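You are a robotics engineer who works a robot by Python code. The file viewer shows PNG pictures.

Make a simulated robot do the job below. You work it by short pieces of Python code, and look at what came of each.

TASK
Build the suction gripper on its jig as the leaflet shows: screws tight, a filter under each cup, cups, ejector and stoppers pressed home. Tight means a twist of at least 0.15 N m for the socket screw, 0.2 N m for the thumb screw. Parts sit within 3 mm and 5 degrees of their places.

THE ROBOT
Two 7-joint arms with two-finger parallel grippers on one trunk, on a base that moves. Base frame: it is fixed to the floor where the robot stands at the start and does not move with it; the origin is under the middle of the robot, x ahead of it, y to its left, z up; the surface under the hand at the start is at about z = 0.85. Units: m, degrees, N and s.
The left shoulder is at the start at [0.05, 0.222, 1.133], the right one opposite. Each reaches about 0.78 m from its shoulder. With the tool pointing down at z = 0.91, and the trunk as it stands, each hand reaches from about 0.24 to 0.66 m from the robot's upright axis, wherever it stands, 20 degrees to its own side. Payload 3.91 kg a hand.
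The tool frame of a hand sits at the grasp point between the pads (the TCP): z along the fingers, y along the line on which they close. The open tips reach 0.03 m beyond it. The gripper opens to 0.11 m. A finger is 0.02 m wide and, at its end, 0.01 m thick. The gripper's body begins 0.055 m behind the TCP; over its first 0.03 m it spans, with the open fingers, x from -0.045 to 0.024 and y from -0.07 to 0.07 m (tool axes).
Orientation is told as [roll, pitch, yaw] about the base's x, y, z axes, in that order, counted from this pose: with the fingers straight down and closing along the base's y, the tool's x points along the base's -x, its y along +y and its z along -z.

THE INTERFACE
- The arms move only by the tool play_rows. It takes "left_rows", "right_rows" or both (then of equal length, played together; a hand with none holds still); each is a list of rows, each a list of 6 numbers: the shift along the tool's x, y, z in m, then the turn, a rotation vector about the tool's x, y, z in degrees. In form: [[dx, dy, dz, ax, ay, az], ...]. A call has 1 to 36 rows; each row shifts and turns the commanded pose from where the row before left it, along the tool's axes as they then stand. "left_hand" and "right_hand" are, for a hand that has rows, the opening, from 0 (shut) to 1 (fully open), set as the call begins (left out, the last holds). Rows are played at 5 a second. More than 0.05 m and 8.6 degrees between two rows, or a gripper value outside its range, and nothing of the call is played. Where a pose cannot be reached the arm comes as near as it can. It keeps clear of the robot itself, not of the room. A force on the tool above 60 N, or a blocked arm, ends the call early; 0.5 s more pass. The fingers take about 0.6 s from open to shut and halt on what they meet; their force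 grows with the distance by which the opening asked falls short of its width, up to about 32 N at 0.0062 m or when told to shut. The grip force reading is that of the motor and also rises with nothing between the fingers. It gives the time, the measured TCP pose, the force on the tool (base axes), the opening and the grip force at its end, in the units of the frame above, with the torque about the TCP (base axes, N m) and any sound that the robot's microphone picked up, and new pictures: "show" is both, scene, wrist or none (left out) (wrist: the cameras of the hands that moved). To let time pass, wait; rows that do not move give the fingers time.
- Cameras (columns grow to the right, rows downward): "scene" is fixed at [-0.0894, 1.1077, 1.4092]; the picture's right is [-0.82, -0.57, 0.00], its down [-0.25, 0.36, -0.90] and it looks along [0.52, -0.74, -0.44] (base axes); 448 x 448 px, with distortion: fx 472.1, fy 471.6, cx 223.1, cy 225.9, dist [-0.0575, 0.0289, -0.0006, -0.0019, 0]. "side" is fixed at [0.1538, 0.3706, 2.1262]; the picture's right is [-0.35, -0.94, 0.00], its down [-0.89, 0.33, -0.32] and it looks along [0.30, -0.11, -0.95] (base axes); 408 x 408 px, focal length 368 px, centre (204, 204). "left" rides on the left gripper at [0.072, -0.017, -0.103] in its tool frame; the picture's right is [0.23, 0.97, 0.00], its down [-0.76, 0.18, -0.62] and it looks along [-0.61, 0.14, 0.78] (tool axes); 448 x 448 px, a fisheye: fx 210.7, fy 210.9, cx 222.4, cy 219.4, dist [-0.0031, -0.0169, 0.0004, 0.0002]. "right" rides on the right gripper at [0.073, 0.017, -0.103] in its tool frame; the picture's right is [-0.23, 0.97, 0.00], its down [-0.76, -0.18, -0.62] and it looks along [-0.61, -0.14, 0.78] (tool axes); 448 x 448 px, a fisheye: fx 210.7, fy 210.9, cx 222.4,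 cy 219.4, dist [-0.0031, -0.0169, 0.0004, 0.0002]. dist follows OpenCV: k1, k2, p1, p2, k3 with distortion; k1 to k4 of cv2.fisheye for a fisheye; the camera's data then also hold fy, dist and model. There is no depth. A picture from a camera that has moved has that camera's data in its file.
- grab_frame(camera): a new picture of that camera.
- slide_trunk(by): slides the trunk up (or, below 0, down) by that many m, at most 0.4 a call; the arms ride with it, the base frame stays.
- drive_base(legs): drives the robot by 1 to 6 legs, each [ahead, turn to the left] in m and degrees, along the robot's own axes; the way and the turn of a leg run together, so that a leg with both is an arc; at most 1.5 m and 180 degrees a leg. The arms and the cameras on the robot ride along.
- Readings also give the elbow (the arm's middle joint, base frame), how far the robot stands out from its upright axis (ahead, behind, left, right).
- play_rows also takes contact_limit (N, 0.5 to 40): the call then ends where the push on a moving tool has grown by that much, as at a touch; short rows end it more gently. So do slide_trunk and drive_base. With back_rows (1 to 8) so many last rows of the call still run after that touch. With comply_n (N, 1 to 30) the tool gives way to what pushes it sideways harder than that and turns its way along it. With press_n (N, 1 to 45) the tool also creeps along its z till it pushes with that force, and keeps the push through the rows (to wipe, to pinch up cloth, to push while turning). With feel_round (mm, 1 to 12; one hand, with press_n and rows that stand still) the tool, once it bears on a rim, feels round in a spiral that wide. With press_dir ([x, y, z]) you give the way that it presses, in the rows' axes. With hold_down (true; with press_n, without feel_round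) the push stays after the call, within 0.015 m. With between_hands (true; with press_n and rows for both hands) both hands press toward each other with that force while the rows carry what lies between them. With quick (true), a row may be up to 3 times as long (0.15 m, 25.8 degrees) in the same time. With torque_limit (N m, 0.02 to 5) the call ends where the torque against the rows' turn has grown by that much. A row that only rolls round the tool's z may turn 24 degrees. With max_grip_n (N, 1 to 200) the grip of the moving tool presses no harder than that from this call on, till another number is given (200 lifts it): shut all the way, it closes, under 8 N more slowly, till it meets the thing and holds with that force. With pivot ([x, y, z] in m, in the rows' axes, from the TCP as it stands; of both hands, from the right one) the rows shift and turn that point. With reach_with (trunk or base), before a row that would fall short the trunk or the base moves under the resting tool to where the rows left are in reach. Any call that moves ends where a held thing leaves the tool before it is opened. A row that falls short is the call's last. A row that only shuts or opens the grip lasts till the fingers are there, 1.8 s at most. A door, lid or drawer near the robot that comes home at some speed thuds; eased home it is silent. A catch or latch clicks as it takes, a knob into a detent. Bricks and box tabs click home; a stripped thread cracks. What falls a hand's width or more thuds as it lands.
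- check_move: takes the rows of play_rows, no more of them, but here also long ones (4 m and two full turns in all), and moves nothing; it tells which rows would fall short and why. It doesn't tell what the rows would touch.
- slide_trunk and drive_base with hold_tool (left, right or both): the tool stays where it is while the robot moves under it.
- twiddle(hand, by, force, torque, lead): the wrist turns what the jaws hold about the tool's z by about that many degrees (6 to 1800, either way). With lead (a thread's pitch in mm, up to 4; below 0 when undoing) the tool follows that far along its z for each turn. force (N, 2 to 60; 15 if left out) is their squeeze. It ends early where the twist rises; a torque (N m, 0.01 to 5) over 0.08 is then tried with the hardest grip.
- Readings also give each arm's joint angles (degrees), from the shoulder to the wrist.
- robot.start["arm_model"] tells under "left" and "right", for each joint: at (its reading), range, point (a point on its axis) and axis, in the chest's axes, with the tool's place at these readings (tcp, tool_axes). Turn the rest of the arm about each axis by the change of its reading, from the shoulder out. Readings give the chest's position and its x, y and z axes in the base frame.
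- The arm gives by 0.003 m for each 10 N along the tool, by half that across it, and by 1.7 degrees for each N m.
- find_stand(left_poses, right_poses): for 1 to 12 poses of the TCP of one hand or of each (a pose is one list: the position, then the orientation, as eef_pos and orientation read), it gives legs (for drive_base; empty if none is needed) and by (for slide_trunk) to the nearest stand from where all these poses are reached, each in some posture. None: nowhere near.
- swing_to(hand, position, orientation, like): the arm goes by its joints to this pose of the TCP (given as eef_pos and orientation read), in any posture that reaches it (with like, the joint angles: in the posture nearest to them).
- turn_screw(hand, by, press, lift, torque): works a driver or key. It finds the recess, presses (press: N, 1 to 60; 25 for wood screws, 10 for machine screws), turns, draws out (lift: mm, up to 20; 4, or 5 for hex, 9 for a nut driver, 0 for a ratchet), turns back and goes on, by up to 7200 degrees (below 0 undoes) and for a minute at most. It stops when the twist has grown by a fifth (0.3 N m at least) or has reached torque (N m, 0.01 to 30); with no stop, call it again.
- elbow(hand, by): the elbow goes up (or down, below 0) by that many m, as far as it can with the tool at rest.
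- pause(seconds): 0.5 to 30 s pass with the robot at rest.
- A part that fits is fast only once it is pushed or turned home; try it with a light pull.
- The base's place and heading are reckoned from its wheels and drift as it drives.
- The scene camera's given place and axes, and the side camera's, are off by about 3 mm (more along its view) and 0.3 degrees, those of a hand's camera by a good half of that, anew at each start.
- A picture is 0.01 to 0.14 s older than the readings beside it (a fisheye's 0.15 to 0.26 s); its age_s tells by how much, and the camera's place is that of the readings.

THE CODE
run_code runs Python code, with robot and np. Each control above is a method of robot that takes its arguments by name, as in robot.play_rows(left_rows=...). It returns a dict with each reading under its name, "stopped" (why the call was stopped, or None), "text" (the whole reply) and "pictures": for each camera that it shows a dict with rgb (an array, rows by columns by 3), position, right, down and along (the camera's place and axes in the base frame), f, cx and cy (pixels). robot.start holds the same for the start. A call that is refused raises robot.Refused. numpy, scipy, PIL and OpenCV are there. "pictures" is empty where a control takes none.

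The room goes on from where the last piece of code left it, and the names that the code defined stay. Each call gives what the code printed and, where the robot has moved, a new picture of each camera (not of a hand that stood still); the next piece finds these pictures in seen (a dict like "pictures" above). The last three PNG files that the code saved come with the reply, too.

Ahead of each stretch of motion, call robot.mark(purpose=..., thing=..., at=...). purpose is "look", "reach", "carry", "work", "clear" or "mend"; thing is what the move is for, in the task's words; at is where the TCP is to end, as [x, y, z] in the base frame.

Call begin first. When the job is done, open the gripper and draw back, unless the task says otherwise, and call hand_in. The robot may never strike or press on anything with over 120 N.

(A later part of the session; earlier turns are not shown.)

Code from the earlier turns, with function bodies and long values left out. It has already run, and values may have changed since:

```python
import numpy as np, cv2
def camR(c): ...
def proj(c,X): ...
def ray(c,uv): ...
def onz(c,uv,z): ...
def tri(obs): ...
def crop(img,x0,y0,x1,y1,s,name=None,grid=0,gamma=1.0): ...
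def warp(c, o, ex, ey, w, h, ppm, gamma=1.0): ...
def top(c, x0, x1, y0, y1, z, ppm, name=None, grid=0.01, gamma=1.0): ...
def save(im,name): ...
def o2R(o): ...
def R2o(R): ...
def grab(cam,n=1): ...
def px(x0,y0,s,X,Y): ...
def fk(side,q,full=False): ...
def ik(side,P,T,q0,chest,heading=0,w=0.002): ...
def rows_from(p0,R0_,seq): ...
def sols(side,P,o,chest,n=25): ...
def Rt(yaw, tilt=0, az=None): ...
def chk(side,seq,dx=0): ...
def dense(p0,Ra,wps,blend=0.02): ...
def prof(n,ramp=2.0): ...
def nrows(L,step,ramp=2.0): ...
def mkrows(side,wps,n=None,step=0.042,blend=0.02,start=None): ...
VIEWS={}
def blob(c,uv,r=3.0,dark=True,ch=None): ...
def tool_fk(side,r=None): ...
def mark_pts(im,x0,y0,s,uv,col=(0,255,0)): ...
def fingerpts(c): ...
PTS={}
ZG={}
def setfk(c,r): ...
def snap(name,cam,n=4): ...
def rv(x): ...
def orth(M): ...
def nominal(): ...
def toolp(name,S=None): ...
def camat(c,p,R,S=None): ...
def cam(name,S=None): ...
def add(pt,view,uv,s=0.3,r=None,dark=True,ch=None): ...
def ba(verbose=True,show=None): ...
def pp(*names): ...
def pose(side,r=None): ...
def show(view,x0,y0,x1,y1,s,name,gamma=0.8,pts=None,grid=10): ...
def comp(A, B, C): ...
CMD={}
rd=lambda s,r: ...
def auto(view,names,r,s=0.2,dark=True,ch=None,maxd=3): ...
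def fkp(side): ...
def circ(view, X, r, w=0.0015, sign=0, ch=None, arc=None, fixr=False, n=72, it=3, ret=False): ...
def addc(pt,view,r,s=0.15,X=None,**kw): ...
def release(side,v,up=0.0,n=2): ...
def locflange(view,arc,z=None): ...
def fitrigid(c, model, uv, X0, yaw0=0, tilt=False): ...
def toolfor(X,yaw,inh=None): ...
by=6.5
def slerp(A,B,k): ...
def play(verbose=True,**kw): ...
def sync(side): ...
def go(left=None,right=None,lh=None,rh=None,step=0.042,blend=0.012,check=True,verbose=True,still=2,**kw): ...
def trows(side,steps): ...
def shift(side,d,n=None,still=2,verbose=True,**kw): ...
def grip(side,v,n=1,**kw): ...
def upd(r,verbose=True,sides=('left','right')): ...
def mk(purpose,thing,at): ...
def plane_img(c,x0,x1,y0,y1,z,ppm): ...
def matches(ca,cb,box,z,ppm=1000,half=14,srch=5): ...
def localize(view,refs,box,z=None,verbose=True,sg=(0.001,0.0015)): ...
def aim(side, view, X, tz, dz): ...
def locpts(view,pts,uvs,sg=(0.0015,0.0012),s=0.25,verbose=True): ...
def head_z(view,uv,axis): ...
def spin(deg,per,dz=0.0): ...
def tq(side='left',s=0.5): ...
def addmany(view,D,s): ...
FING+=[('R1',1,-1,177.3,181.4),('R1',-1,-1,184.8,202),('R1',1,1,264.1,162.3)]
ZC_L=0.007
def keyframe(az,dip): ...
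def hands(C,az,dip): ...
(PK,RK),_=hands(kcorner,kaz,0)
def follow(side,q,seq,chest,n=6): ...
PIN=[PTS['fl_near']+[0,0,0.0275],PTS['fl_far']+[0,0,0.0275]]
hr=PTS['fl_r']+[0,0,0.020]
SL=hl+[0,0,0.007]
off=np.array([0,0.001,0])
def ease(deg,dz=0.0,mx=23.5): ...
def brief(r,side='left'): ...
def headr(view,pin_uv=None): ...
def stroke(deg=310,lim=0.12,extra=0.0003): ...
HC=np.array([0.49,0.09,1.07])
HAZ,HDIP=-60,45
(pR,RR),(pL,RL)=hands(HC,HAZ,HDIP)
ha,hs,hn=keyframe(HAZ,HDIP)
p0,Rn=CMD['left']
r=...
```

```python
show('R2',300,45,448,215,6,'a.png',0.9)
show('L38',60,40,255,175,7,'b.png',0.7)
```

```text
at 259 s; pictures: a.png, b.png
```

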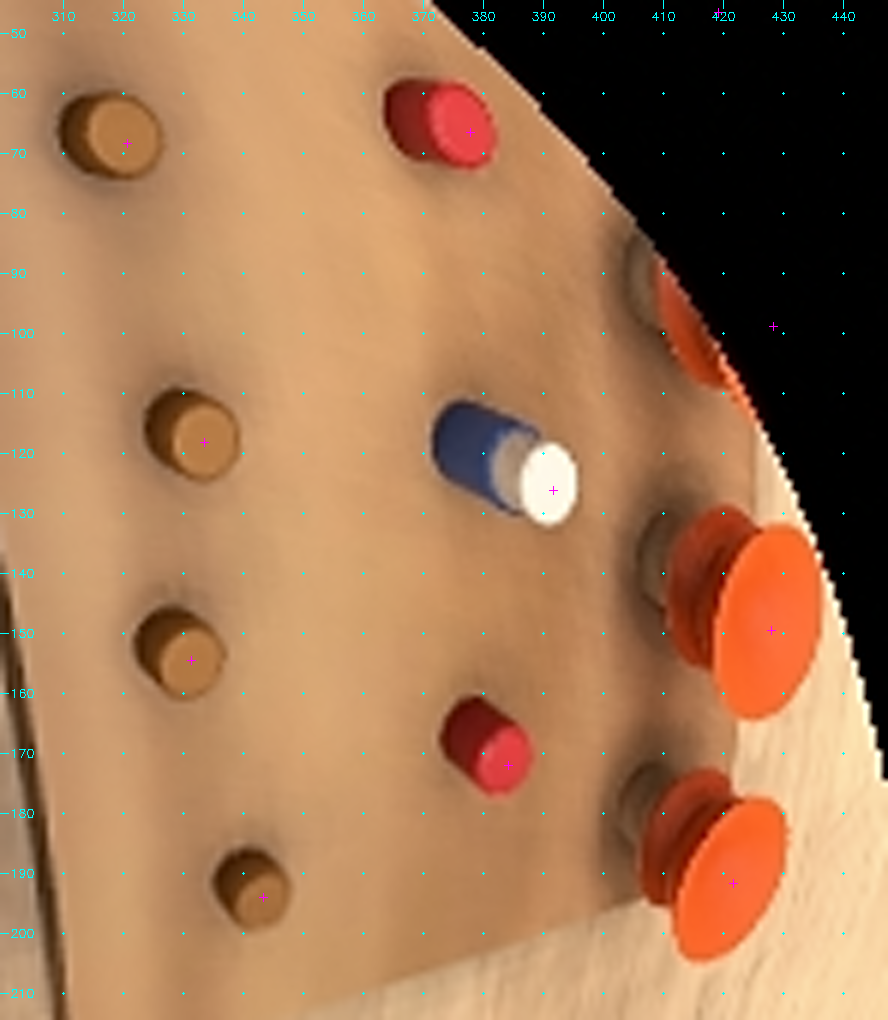

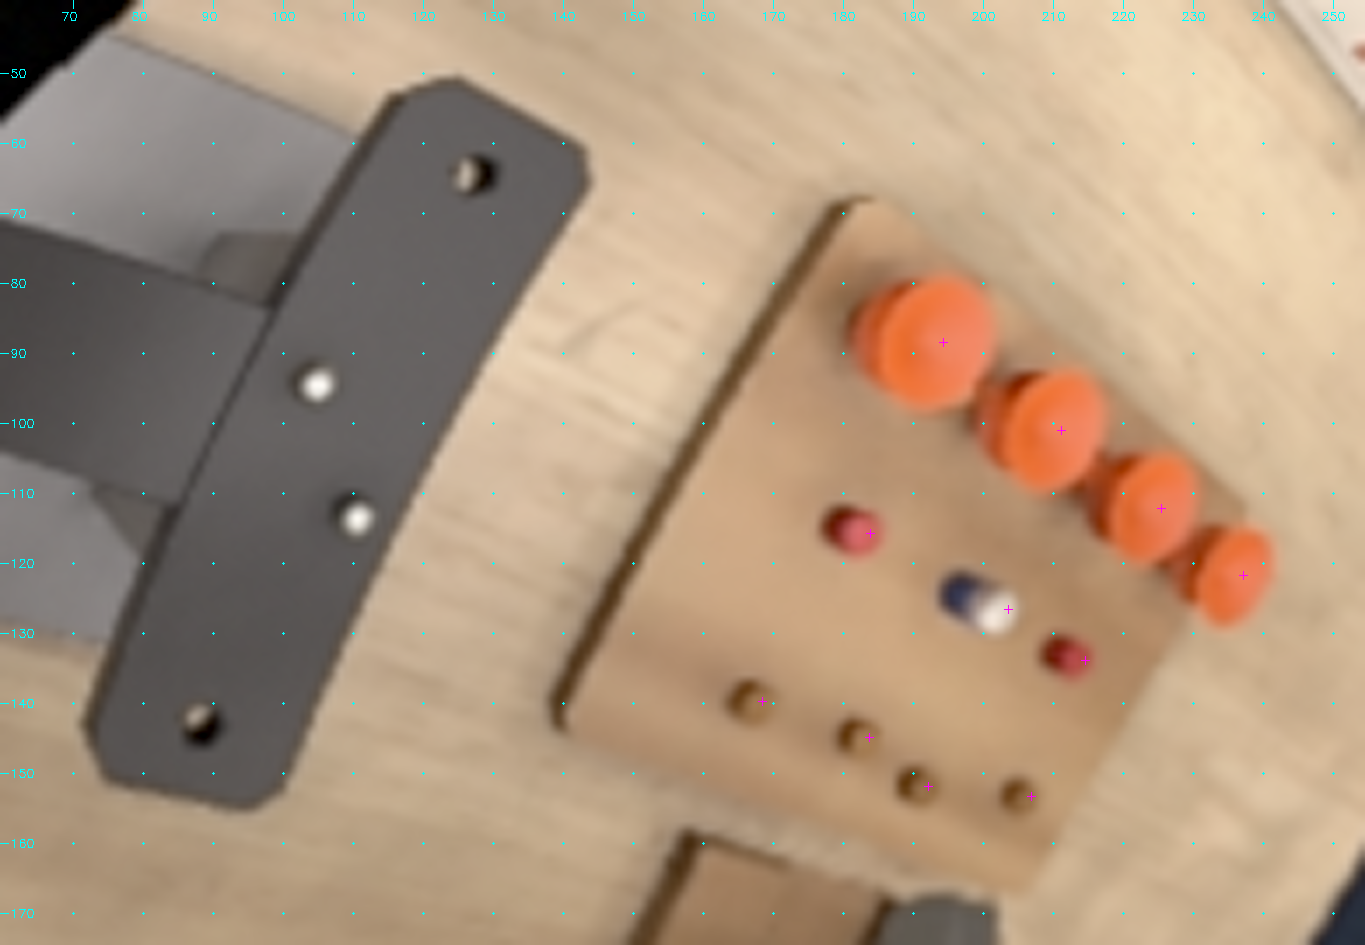

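```python
addmany('R2',dict(f1=(320.2,67.1),f2=(333.7,117.8),f3=(331.2,154.6),f4=(342.9,193.7),st1=(376.6,65.2),st2=(383,171.2),ej=(390.9,125.1),c3=(427.5,148.2),c4=(421.3,191),ktip=(208.3,123)),0.3)
addmany('L38',dict(f1=(167.5,140.1),f2=(182.8,145.2),f3=(191.3,152.1),f4=(205.7,153.6),st1=(182.6,115.7),st2=(213,133.8),ej=(201.8,127.1),c1=(193.5,88.4),c2=(210.6,100.9),c3=(224.6,112.2),c4=(235.9,122),J_far=(127.3,64.5),J_near=(88.4,143),Jp1=(104.8,94.5),Jp2=(110.6,113.6)),0.3)
addmany('side3',dict(J_far=(218.9,197.9),J_near=(231.4,221.1),Jp1=(222.1,207.9),Jp2=(228.6,209.9)),0.3)
ZG.update(J_far='J',J_near='J',Jp1='Jp',Jp2='Jp')
FING+=[('R2',1,-1,199.4,175.5),('R2',1,1,241,166),('R2',-1,-1,205.5,199)]
ba(show=['R2','L38']); pp('J','k','f1','st','ej','c1')
c=cam('R2'); kz=PTS['ktip'][2]
A=onz(c,[(208.3,123),(214.6,147),(223.1,179.7),(228.6,200),(246,217.3)],kz); print((A*1000).round(1))
ku=(A[0]-A[3]); ku/=np.linalg.norm(ku); kcorner=A[0]+ku*((A[4]-A[0])@ku); KL=np.linalg.norm(A[0]-kcorner); kaz=np.degrees(np.arctan2(ku[1],ku[0])); print(kaz,kcorner*1000,KL,'dot',(A[2]-kcorner)@ku)
(PK,RK),_=hands(kcorner,kaz,0); p,R=toolp('R2'); print(PK*1000,p*1000)
```

```text
L38 rms 0.16 d [ 0.45 -0.29  0.37 -0.05 -0.01  0.04] []
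  R2 rms 0.12 d [ 0.43 -0.16 -0.24 -0.01 -0.03 -0.02] []
  fing R2 1 -1 [-0.96 -0.09]
  fing R2 1 1 [-0.14  0.53]
  fing R2 -1 -1 [ 0.51 -0.38]
he_left [-0.97  0.73  1.63 -3.05 -1.82  3.  ]
he_right [-3.27 -0.75  0.52  1.3  -3.88 -1.01]
scene [-6.77  2.71  4.45  1.59  0.51 -1.8 ]
side [-0.23 -1.68 -0.94  0.48  1.21 -0.26]
e [0.96]
b_0 [-1.82  0.04  0.84]
f1 [472.   -3.2 868.3]
st1 [525.2   1.  872.1]
st2 [533.3 -98.7 872.1]
ej [529.  -48.9 882.3]
c1 [572.4  29.9 890. ]
ktip [382.4 -31.3 866.6]
kend [ 413.5 -124.2  866.6]
J_far [524.1 178.7 968.2]
J_near [434.7 170.8 968.2]
Jp1 [486.4 182.6 973.8]
Jp2 [472.1 165.5 973.8]
[[ 382.2  -31.4  866.6]
 [ 381.5  -50.9  866.6]
 [ 380.5  -80.   866.6]
 [ 380.1 -100.6  866.6]
 [ 391.2 -123.3  866.6]]
88.2250942626301 [ 379.40876056 -122.97565748  866.63694005] 0.09165295733813204 dot 0.04297522554314735
[381.01935628 -71.00060595 889.13694005] [382.13357858 -71.64515442 918.19129541]
at 259 s; pictures: none, as the robot has not moved
```

```python
pf,Rf=pose('right'); d=PK-p
r=go(right=[(CMD['right'][0]+d,RK)],step=0.012,rh=0.2,still=1)
r=grip('right',0.0,3)
snap('R3','right',6); show('R3',170,80,290,245,7,'a.png',0.6)
```

```text
t 260.2 stopped: None chest z 1.1369
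  right [0.381, -0.0687, 0.8938] F [0.3, 0.2, 8.7] T [0.11, 0.12, 0.02] gap 0.0221 0.0 q [78, 31, -90, 129, -102, 91, 10]
  fk-cmd [-1.1  3.7  5. ] [0.2  0.13 0.01]
  fk [379.6 -67.4 894.2] [ -0.14   0.2  -91.77] tip [379.5 -67.3 864.2]
t 261.2 stopped: None chest z 1.1367
  right [0.3798, -0.0687, 0.8926] F [-3.6, 1.2, 8.5] T [0.08, 0.06, 0.05] gap 0.006 32.2 q [78, 31, -91, 129, -102, 91, 10]
  fk-cmd [-0.9  0.8  0.6] [ 0.12 -0.   -0.27]
  fk [379.1 -68.1 892.8] [-4.000e-02  1.800e-01 -9.204e+01] tip [379.1 -68.  862.8]
at 261 s; pictures: scene, right, side, a.png
```

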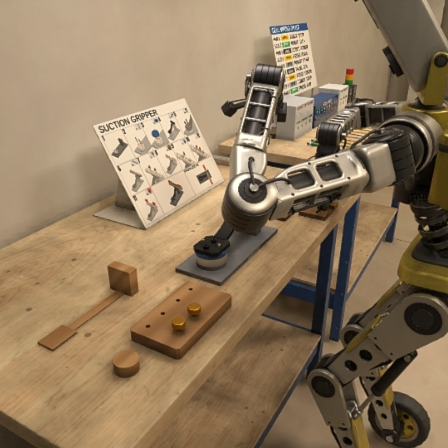

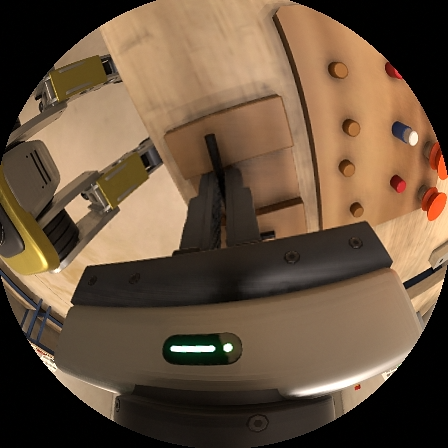

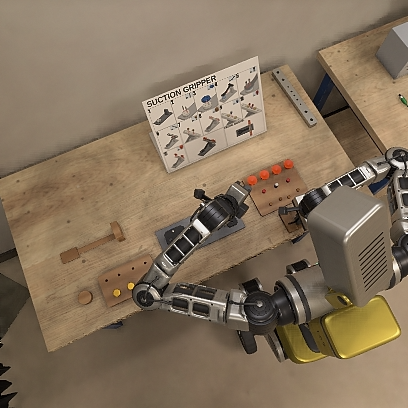

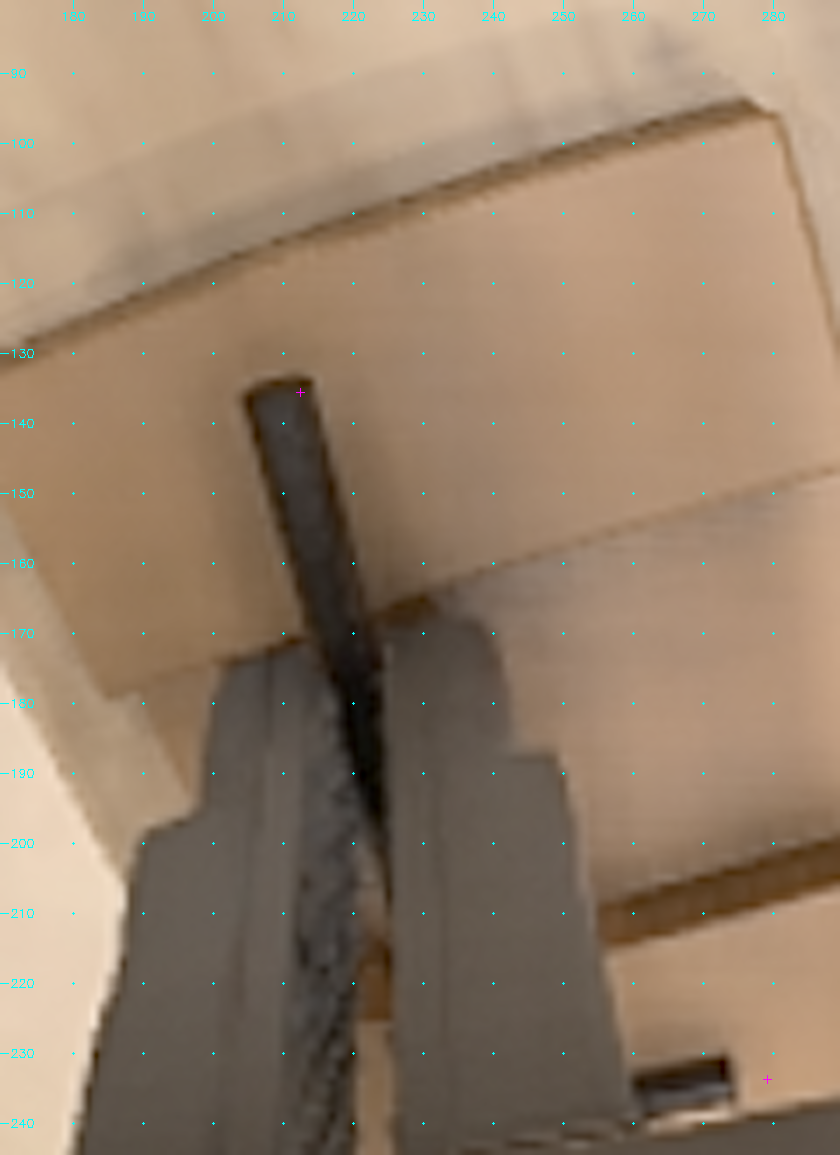

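```python
mk('mend','hex key',PK)
r=play(right_rows=trows('right',[[0.0005,0,0.003],[0,-0.005,0.0005]]),right_hand=0.15)
dz=0.8897-pose('right')[0][2]
r=shift('right',[0,0,dz],n=2,still=0,contact_limit=4)
r=grip('right',0.0,3)
snap('R3','right',6); show('R3',170,80,290,245,7,'a.png',0.6)
```

```text
t 262.2 stopped: None chest z 1.1367
  right [0.3805, -0.0734, 0.8938] F [0.0, -0.5, -0.1] T [0.04, 0.02, 0.05] gap 0.0169 0.1 q [78, 32, -90, 130, -102, 91, 10]
  fk-cmd [-0.2  0.2 -2.1] [ 0.03  0.01 -0.21]
  fk [379.8 -73.2 894. ] [-6.000e-02  1.200e-01 -9.206e+01] tip [379.8 -73.2 864. ]
t 263.1 stopped: None chest z 1.1367
  right [0.3809, -0.0752, 0.8895] F [0.2, 0.5, 0.0] T [-0.01, 0.02, -0.01] gap 0.0169 0.1 q [77, 32, -91, 130, -103, 91, 10]
  fk-cmd [ 0.  -0.2 -1.5] [ 0.05  0.03 -0.07]
  fk [379.9 -73.5 889.1] [-8.000e-02  1.500e-01 -9.198e+01] tip [379.8 -73.4 859.1]
t 264.1 stopped: None chest z 1.1367
  right [0.3807, -0.0752, 0.8891] F [0.5, -0.6, 0.8] T [-0.02, 0.0, -0.01] gap 0.006 31.6 q [77, 32, -91, 130, -103, 91, 10]
  fk-cmd [ 0.  0. -1.] [ 0.07 -0.01 -0.03]
  fk [379.9 -73.4 888.6] [-5.000e-02  1.900e-01 -9.197e+01] tip [379.9 -73.3 858.6]
at 264 s; pictures: scene, right, side, a.png
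```

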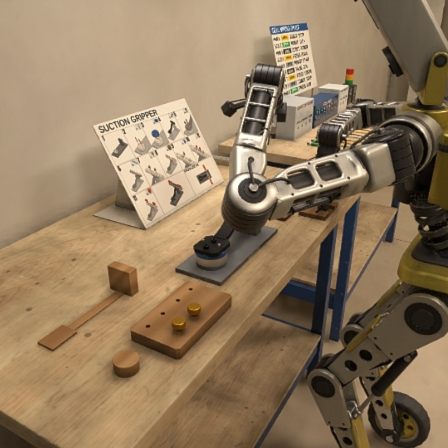

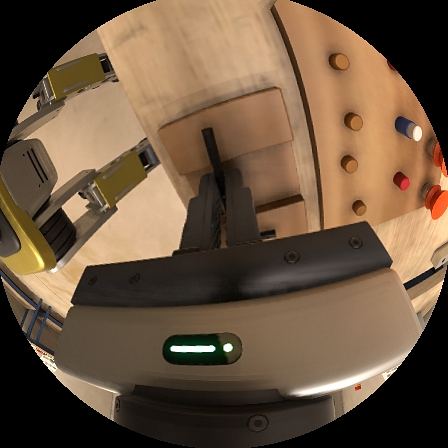

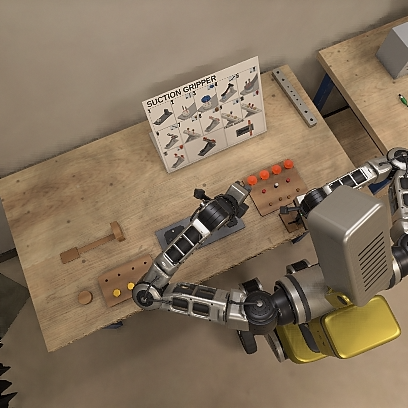

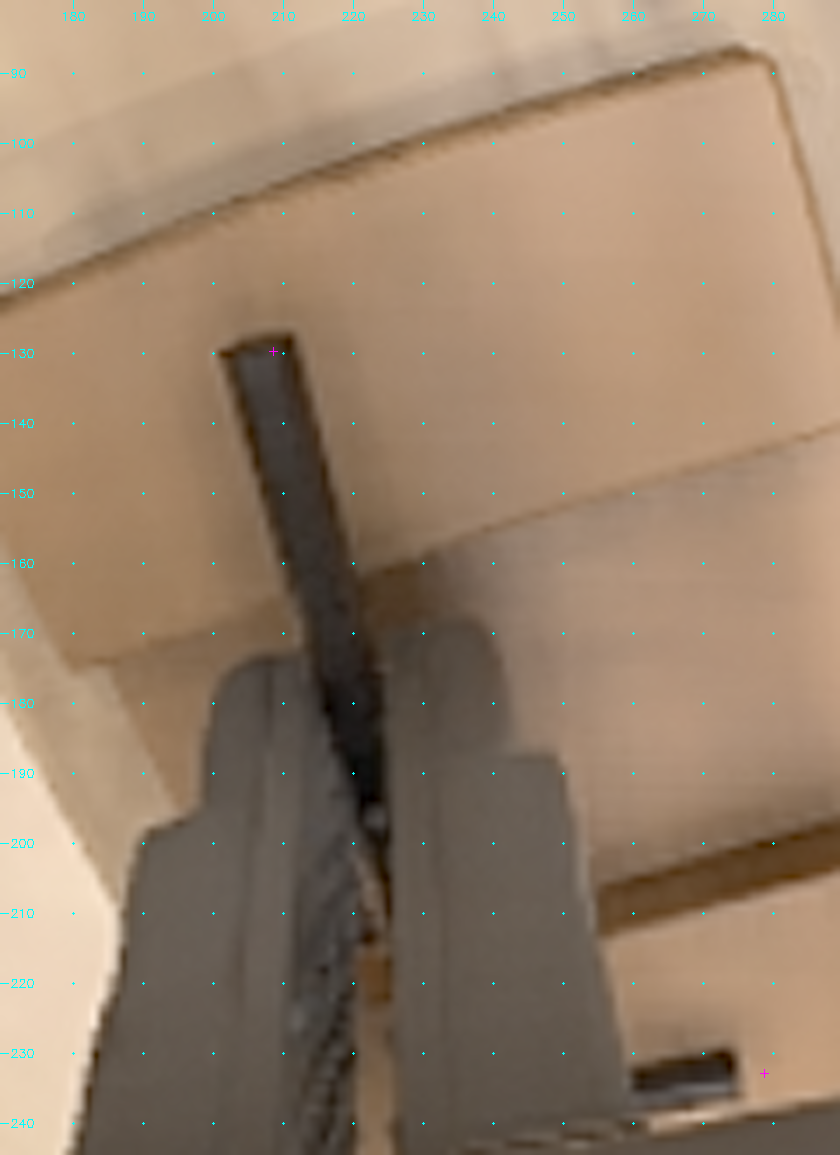

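```python
c=cam('R3'); OR=[1,0,-1]
uv=[blob(c,proj(c,PTS['ej'])[0],7,False,[0,0.5,0.5])]; 
print(uv,proj(c,PTS['ej']))
localize('R3',['R2'],(0.33,0.47,-0.2,0.12)); c=cam('R3')
K=onz(c,[(206.2,128.8),(274.7,232.9),(223,196.3)],kz); KR=(K-c['p'])@c['R']; print('key in right tool',(KR*1000).round(1))
KPICK=(c['p'].copy(),c['R'].copy())
AG=KL-KR[0,0]; ZG_R=float(KR[0,2]); print(AG,ZG_R)
(pR,RR),(pL,RL)=hands(HC,HAZ,HDIP); (pM,RM),_=hands(HC+[-0.03,-0.1,-0.02],(kaz+HAZ)/2,HDIP*0.3)
p0,Rn=CMD['right']; mk('carry','hex key',pR)
r=go(right=[(p0+[0,0,0.07],Rn),(pM,RM),(pR,RR)],step=0.042)
snap('R4','right',6); snap('L39','left',6)
c=cam('R4'); Kw=c['p']+KR@c['R'].T; Cw=c['p']+c['R']@np.array([-AG,0,ZG_R])
show('L39',150,100,300,240,7,'a.png',0.6,pts=list(Kw)+[Cw]); show('R4',170,80,290,245,6,'b.png',0.6,pts=list(Kw))
```

```text
[(417.183442633766, 133.27369154518155)] [[416.6062814  135.55347553]]
   R3 13 matches; d [ 0.72 -1.96 -0.93 -0.01 -0.01 -0.01] res 0.14
key in right tool [[ 43.1   0.   21.2]
 [-48.1  32.   20.9]
 [ -5.3  -1.   21. ]]
0.04856238992250283 0.02118846907514795
t 269.8 stopped: None chest z 1.1343
  right [0.5161, 0.048, 1.0501] F [0.1, -0.3, 0.1] T [0.0, 0.02, -0.02] gap 0.006 32.2 q [96, 22, -89, 82, -45, 71, 116]
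  fk-cmd [ 1.3 -0.8 -1.2] [-0.16 -0.1  -0.1 ]
  fk [ 515.9   46.5 1049.5] [-2.0000e-02 -4.4810e+01  1.1992e+02] tip [ 505.4   64.9 1028.2]
at 270 s; pictures: scene, right, side, a.png, b.png
```

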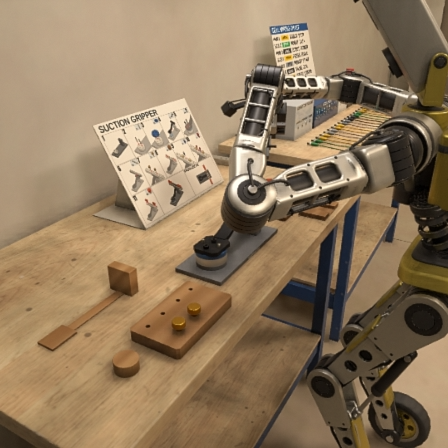

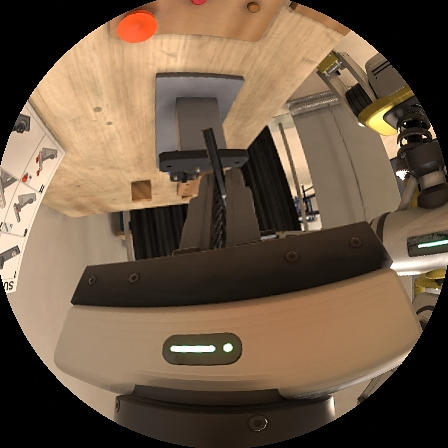

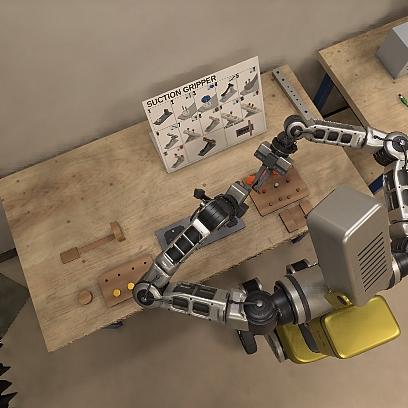

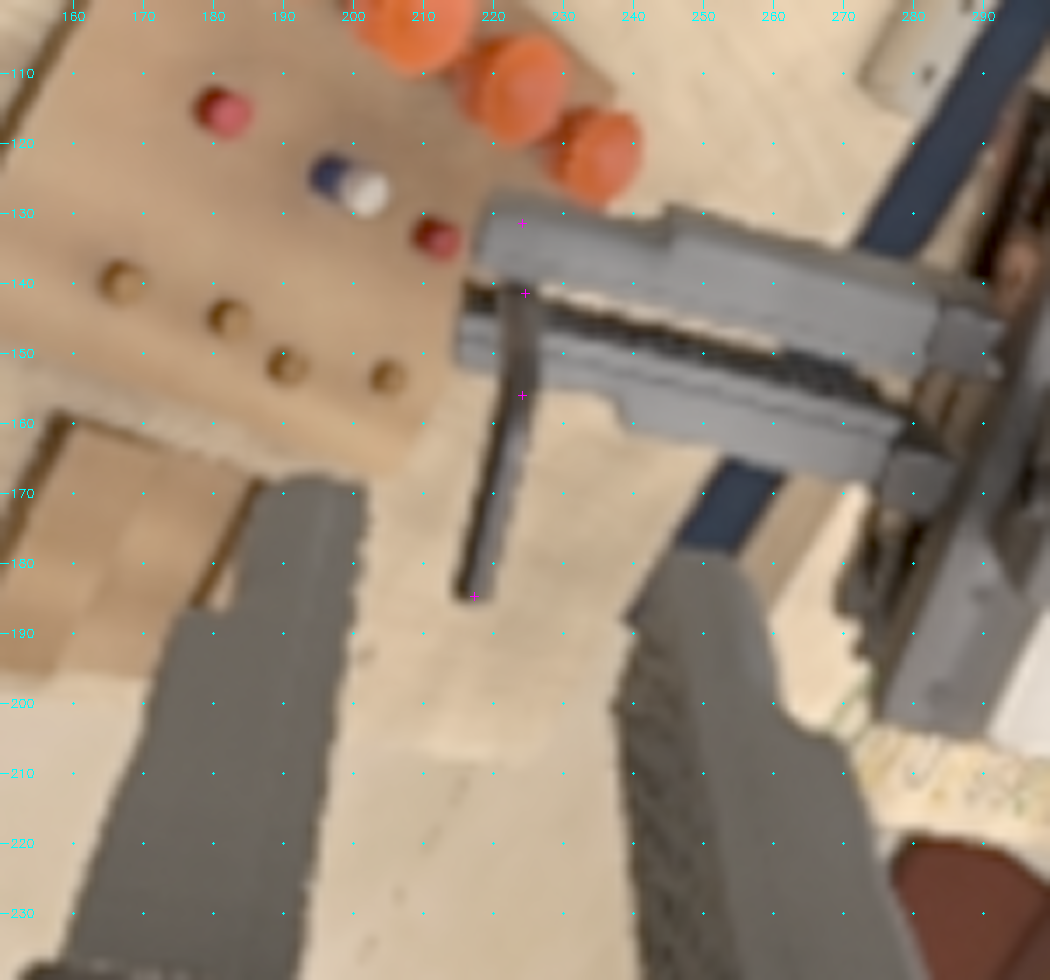

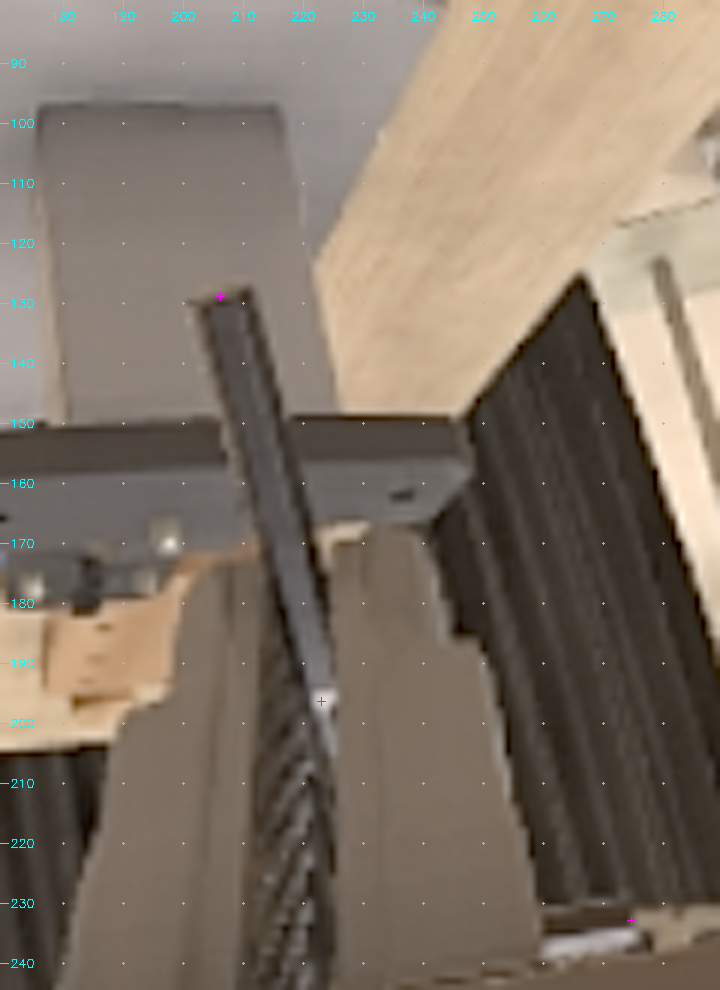

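```python
c=cam('R4'); a_=c['R'][:,0]; s_=c['R'][:,1]; n_=-c['R'][:,2]; print(a_@ha,s_@hs,n_@hn)
RL=np.stack([-s_,n_,a_],1); p,R=toolp('L38'); dL=p-VIEWS['L38']['fp']
Cw=c['p']+c['R']@np.array([-AG,0,ZG_R]); pL=Cw-a_*ZC_L
mk('reach','hex key',pL)
r=go(left=[(pL-dL,RL)],step=0.022,contact_limit=None) if False else go(left=[(pL-dL,RL)],step=0.022)
snap('L40','left',6); snap('R5','right',6)
c=cam('R5'); g=0.003+0.001
RF=np.array([[-0.01,g,0.03],[-0.01,-g,0.03],[0.01,-g,0.03]])@c['R'].T+c['p']
cl=cam('L40'); print('corner in left tool',(Cw-cl['p'])@cl['R']*1000,'tip',(Kw[0]-cl['p'])@cl['R']*1000)
show('L40',170,125,300,245,8,'a.png',0.6,pts=list(Kw)+[Cw]+list(RF))
```

```text
0.9999940271427905 0.9999985368734929 0.9999936641632547
t 271.5 stopped: None chest z 1.1343
  left [0.4891, 0.0947, 1.0749] F [0.5, 1.0, 0.4] T [0.0, 0.0, -0.02] gap 0.0274 0.1 q [64, 50, -43, 129, 84, -77, -79]
  fk-cmd [-0.2  0.1  1.3] [ 0.08  0.09 -0.09]
  fk [ 488.2   94.  1074.6] [ 4.5080e+01 -3.0000e-02 -1.5018e+02] tip [ 498.7   75.6 1053.4]
corner in left tool [ 0.39335945 -0.20401451  8.12933045] tip [ 5.00195289e-01 -2.51411730e-02  9.97820573e+01]
at 272 s; pictures: scene, left, side, a.png
```

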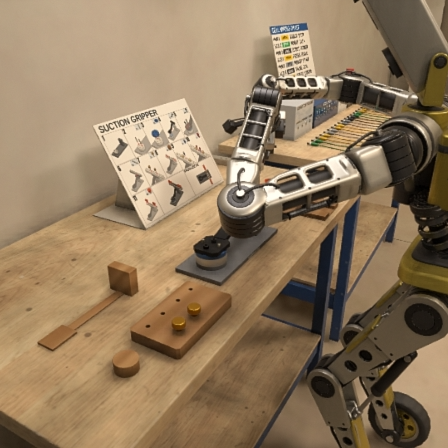

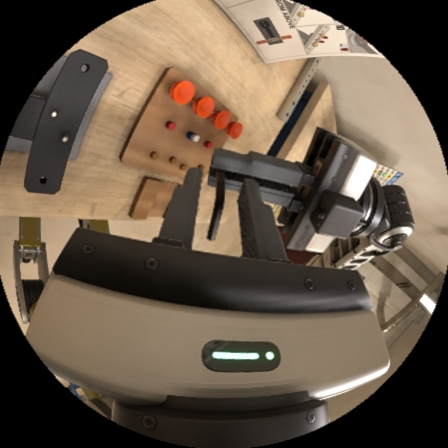

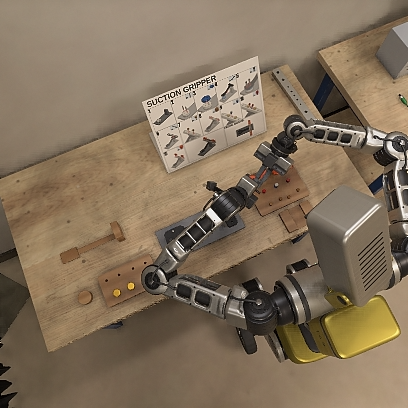

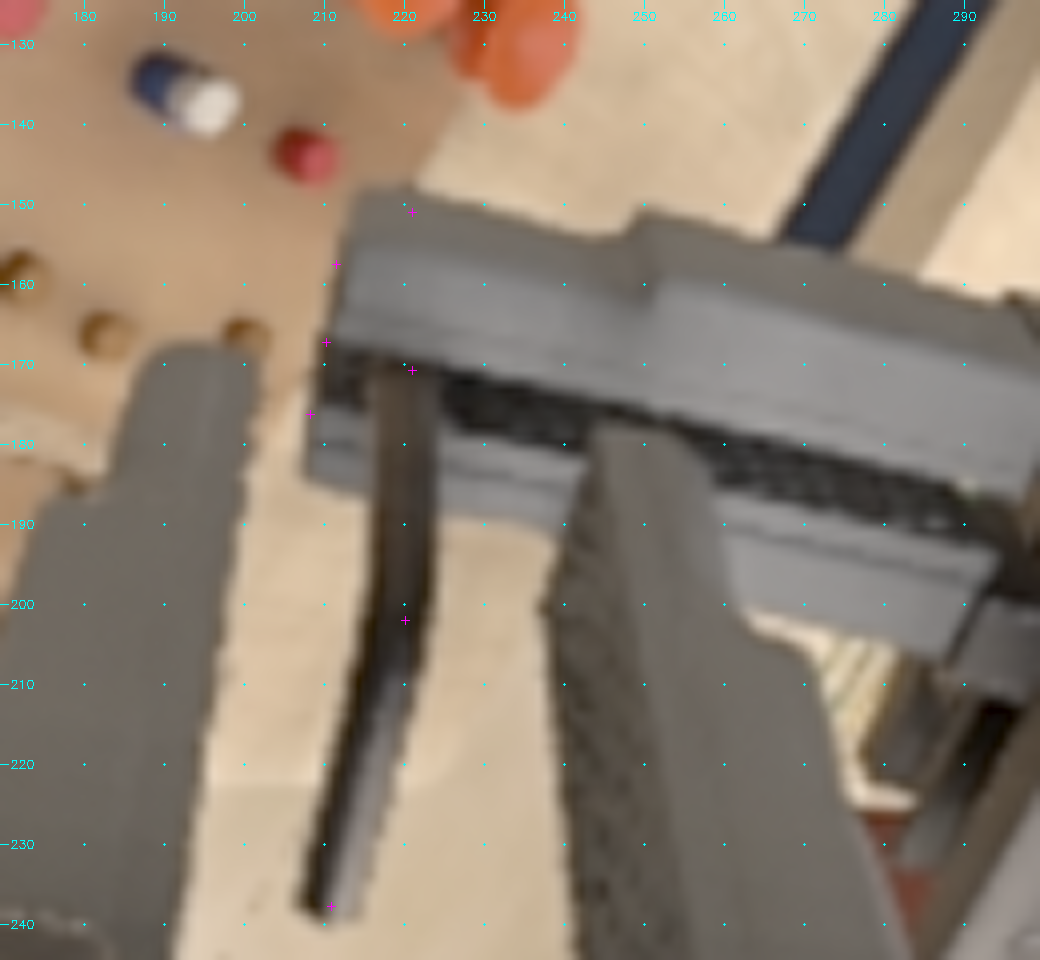

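```python
r=grip('left',0.0,3); print(r['right_wrist_force'],r['right_ft_torque'])
assert 0.004<r['left_finger_gap']<0.008
p0,Rn=CMD['right']; mk('clear','hex key',p0-0.045*Rn[:,2])
r=grip('right',0.25,1)
r=go(right=[(p0-0.045*Rn[:,2],Rn)],step=0.02)
snap('L41','left',6); snap('R6','right',6); cl=cam('L41')
KLT=np.array([[0.0004,0,0.0998],[-0.0325,0,0.008],[0.0004,0,0.008]]); Kl=cl['p']+KLT@cl['R'].T
show('L41',180,125,270,245,8,'a.png',0.6,pts=list(Kl)); show('R6',150,100,300,245,7,'b.png',0.6,pts=list(Kl))
```

```text
t 272.5 stopped: None chest z 1.1343
  left [0.489, 0.0949, 1.0748] F [-0.1, 1.3, -0.7] T [0.04, 0.0, -0.01] gap 0.0052 32.3 q [64, 50, -43, 129, 84, -77, -78]
  fk-cmd [0.5 0.5 0.9] [0.09 0.11 0.11]
  fk [ 488.7   94.5 1074.9] [ 4.5020e+01 -5.0000e-02 -1.5001e+02] tip [ 499.3   76.1 1053.7]
[0.3, -0.6, -0.3] [-0.08, -0.03, -0.05]
t 273.1 stopped: None chest z 1.1343
  right [0.5162, 0.0481, 1.0502] F [-0.2, 0.1, 0.7] T [-0.03, -0.02, 0.03] gap 0.0279 0.0 q [96, 21, -89, 82, -46, 71, 116]
  fk-cmd [ 0.4  0.3 -0.1] [-0.17 -0.26  0.02]
  fk [ 515.8   47.2 1049.9] [ -0.21 -44.67 120.14] tip [ 505.3   65.4 1028.5]
t 274.6 stopped: None chest z 1.1343
  right [0.5307, 0.018, 1.0814] F [-0.7, -0.2, 0.7] T [-0.01, -0.01, -0.02] gap 0.0279 0.1 q [99, 24, -87, 79, -43, 78, 114]
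  fk-cmd [-0.4 -1.5 -0.1] [-0.21 -0.17  0.02]
  fk [ 530.9   17.8 1081.7] [-6.0000e-02 -4.4680e+01  1.2003e+02] tip [ 520.4   36.1 1060.3]
at 275 s; pictures: scene, right, left, side, a.png, b.png
```

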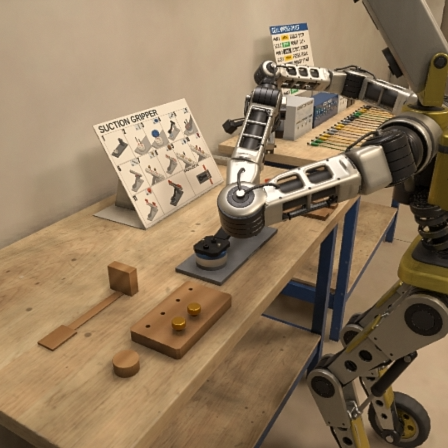

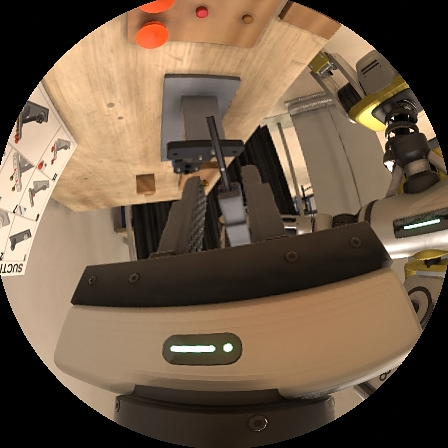

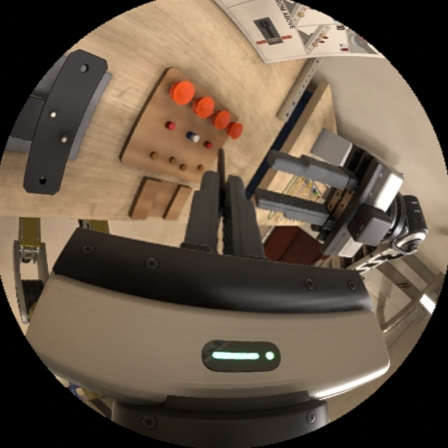

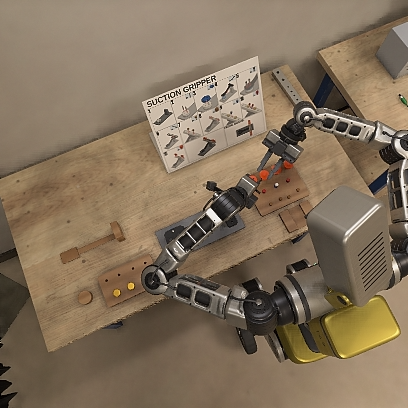

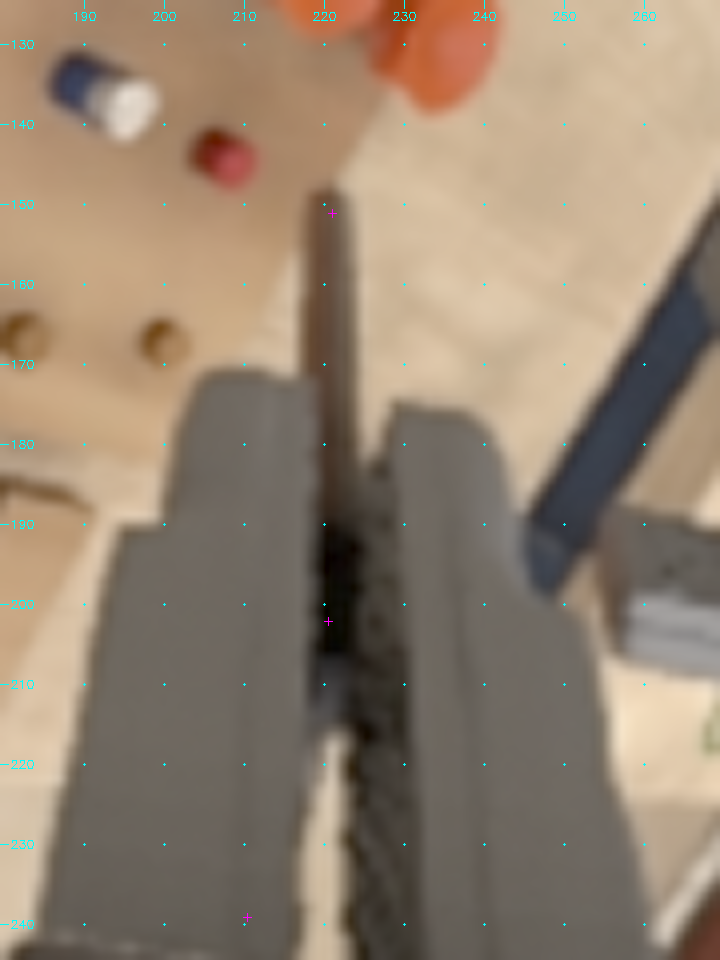

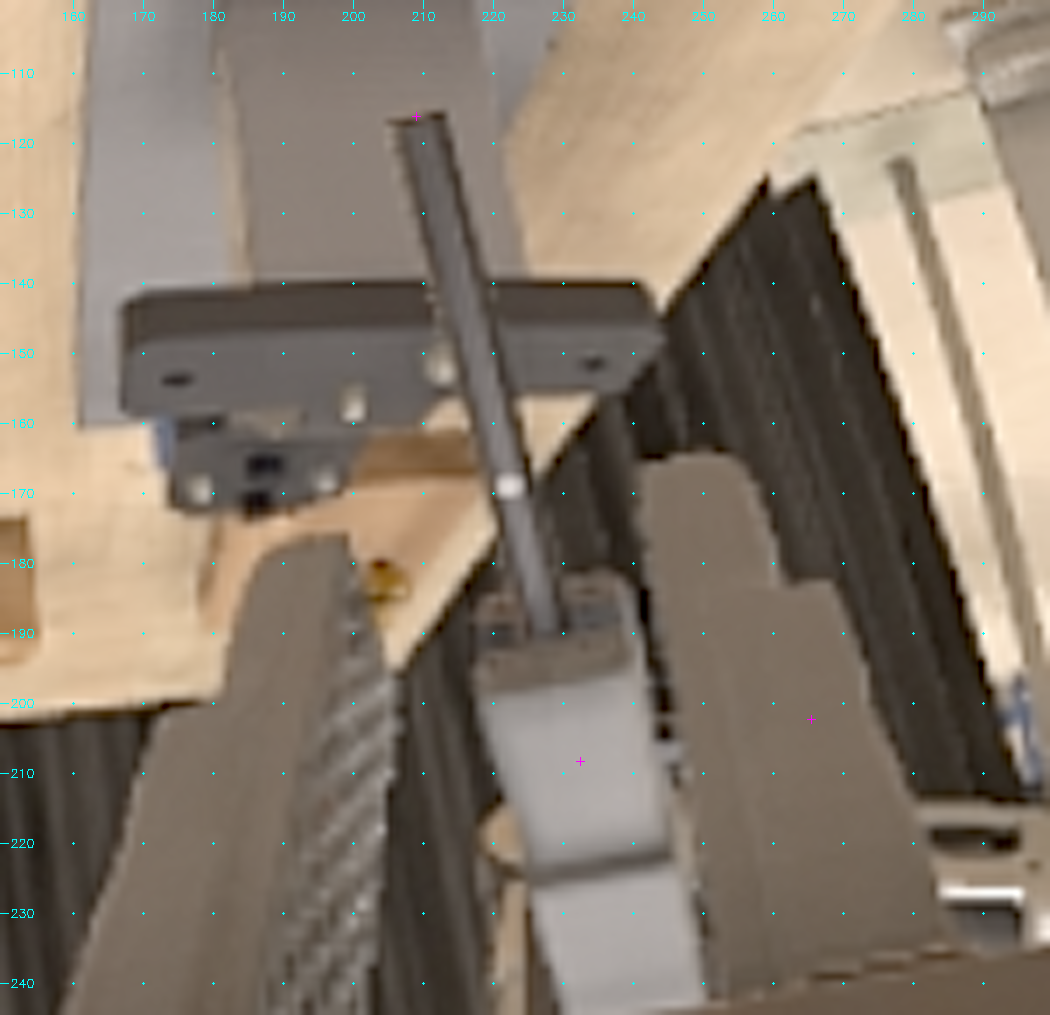

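```python
KT=np.array([0.0004,-0.0002,0.0996]); Rk=Rt(-70)
SR=PTS['fl_r'].copy(); SR[2]=0.9165; SL=PTS['fl_l'].copy(); SL[2]=0.9165; print(SR,SL)
tgt=SR+[0,0,0.008]-Rk@KT; p0,Rn=CMD['left']; LHAND=(p0.copy(),Rn.copy())
mk('carry','hex key',tgt)
r=go(left=[([0.47,0.2,1.115],Rt(-120,18,HAZ)),(tgt+[0,0,0.06],Rk),(tgt,Rk)],step=0.036)
snap('L42','left',6); cl=cam('L42'); PIN=[PTS['fl_near']+[0,0,0.0275]+off,PTS['fl_far']+[0,0,0.0275]+off]
show('L42',170,90,280,200,9,'a.png',0.5,pts=PIN+[SR,SL,cl['p']+cl['R']@KT])
snap('tmp','scene',6); show('tmp',180,200,240,275,12,'b.png',0.6,pts=[SR,cl['p']+cl['R']@KT])
```

```text
[0.46546699 0.34498686 0.9165    ] [0.46265803 0.3780462  0.9165    ]
t 278.9 stopped: None chest z 1.1359
  left [0.4657, 0.346, 1.0227] F [-0.4, 0.1, 0.0] T [-0.03, 0.03, 0.03] gap 0.0052 32.1 q [86, 75, -70, 114, 95, -105, -31]
  fk-cmd [-0.8  1.2 -1.5] [ 0.05 -0.34 -0.27]
  fk [ 464.9  345.8 1022.6] [ 3.400e-01 -7.000e-02 -7.027e+01] tip [465.1 345.9 992.6]
at 279 s; pictures: scene, left, side, a.png, b.png
```

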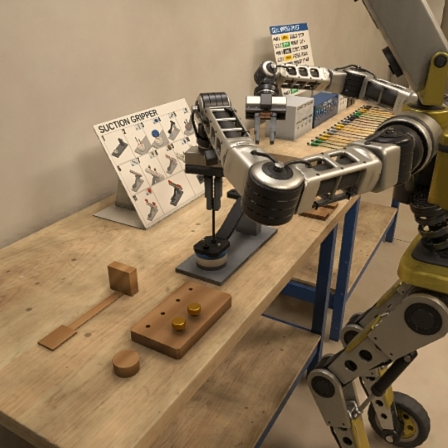

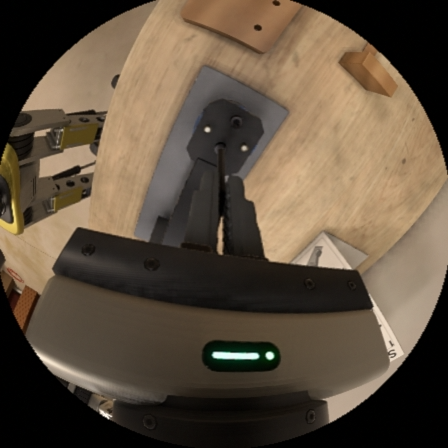

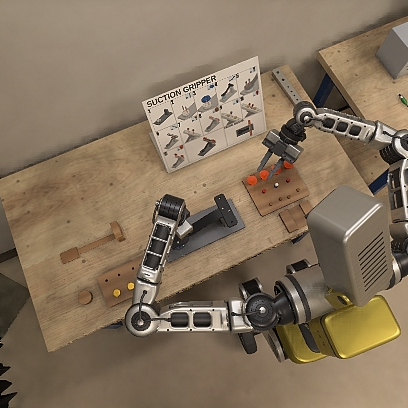

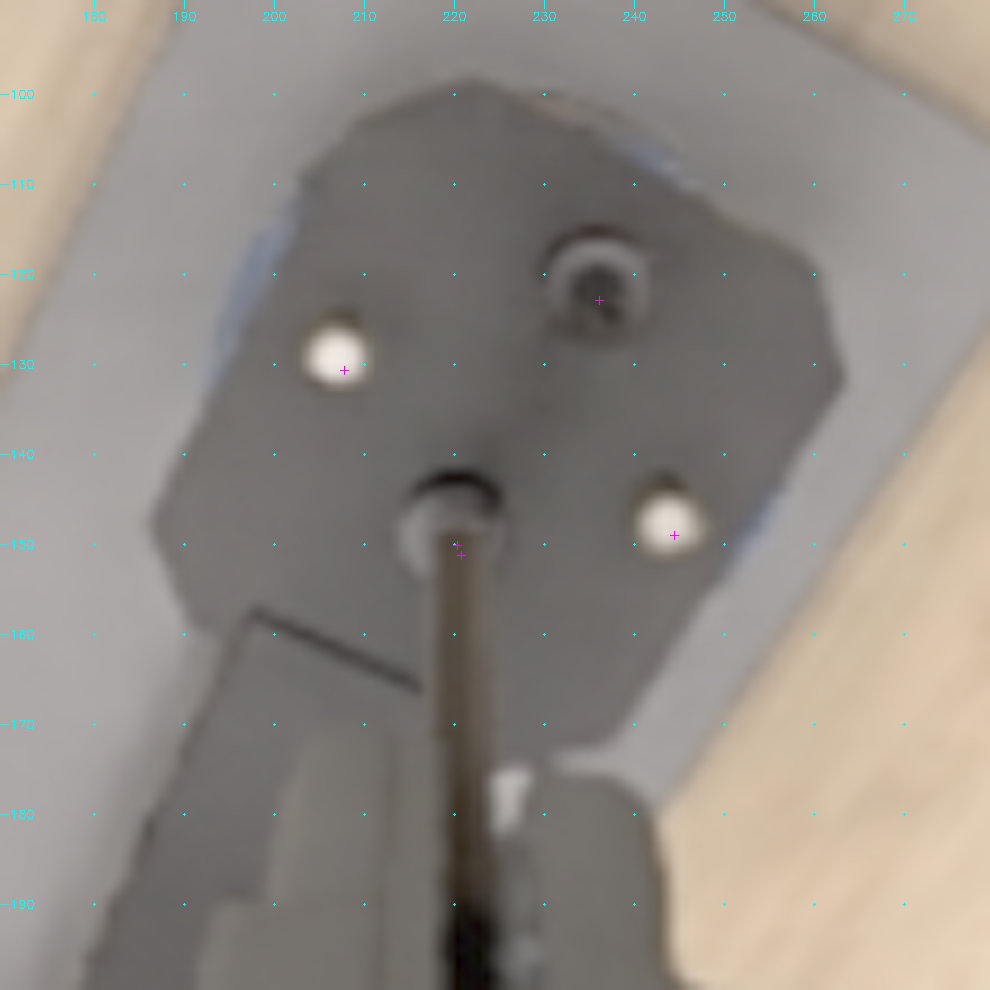

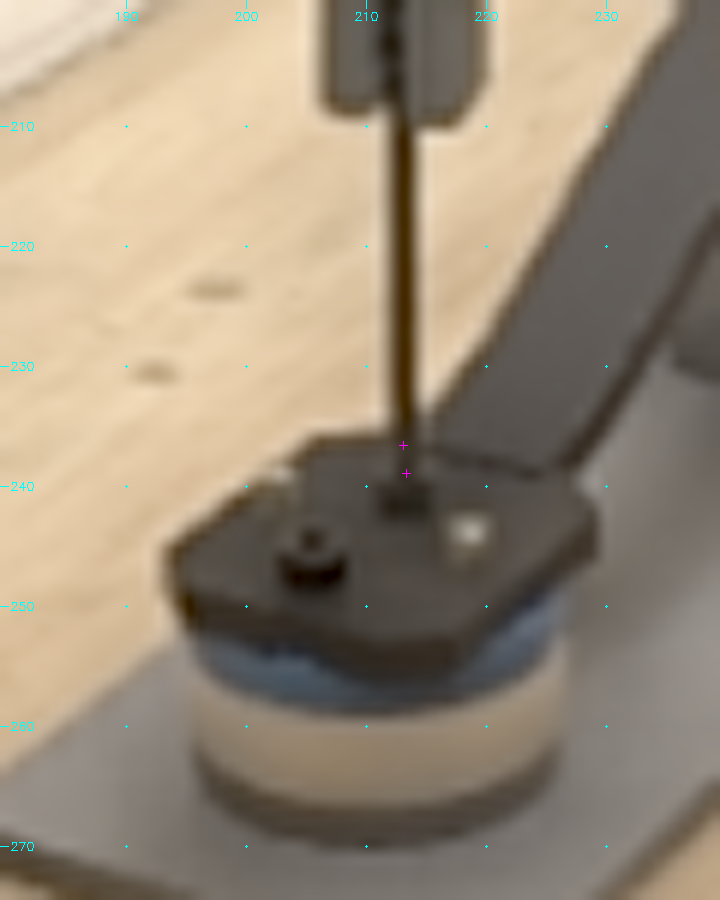

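```python
p,R=locpts('L42',PIN+[SL,SR],[(206.9,129.2),(243.7,147.7),(235.9,122),(219.6,149.1)]); tip=p+R@KT; e=SR-tip; print(tip*1000,e*1000)
mk('work','second socket screw',p-[0,0,0.01])
if np.abs(e[:2]).max()>0.0012: shift('left',np.r_[e[:2]*0.8,-0.001],n=1)
r=upd(robot.turn_screw(hand='left',by=360,press=8,lift=5,torque=0.25),True,('left',)); fkp('left'); sync('left')
snap('L43','left',6); cl=cam('L43')
show('L43',170,90,280,200,9,'a.png',0.5,pts=PIN+[SR,SL,cl['p']+cl['R']@KT])
snap('tmp','scene',6); show('tmp',180,200,240,275,12,'b.png',0.6,pts=[SR,cl['p']+cl['R']@KT])
```

```text
L42 d [ 1.15 -0.58  0.24 -0.   -0.    0.01] res px [ 0.1  0.3  0.1  0.2 -0.5 -0.3  0.  -0.1]
[466.37917439 345.65299254 923.21366278] [-0.9121864  -0.66612786 -6.71366278]
t 300.4 stopped: the twist has grown chest z 1.1359
  left [0.4657, 0.3461, 1.0126] F [-0.4, 0.2, 0.0] T [-0.04, 0.02, 0.01] gap 0.0054 32.3 q [83, 76, -69, 114, 94, -103, 27]
  > turned: 5.0
  > stopped: the twist has grown
  fk [ 465.1  345.7 1012.6] [ -0.24  -0.75 -11.88] tip [465.4 345.5 982.6]
at 300 s; pictures: scene, left, side, a.png, b.png
```

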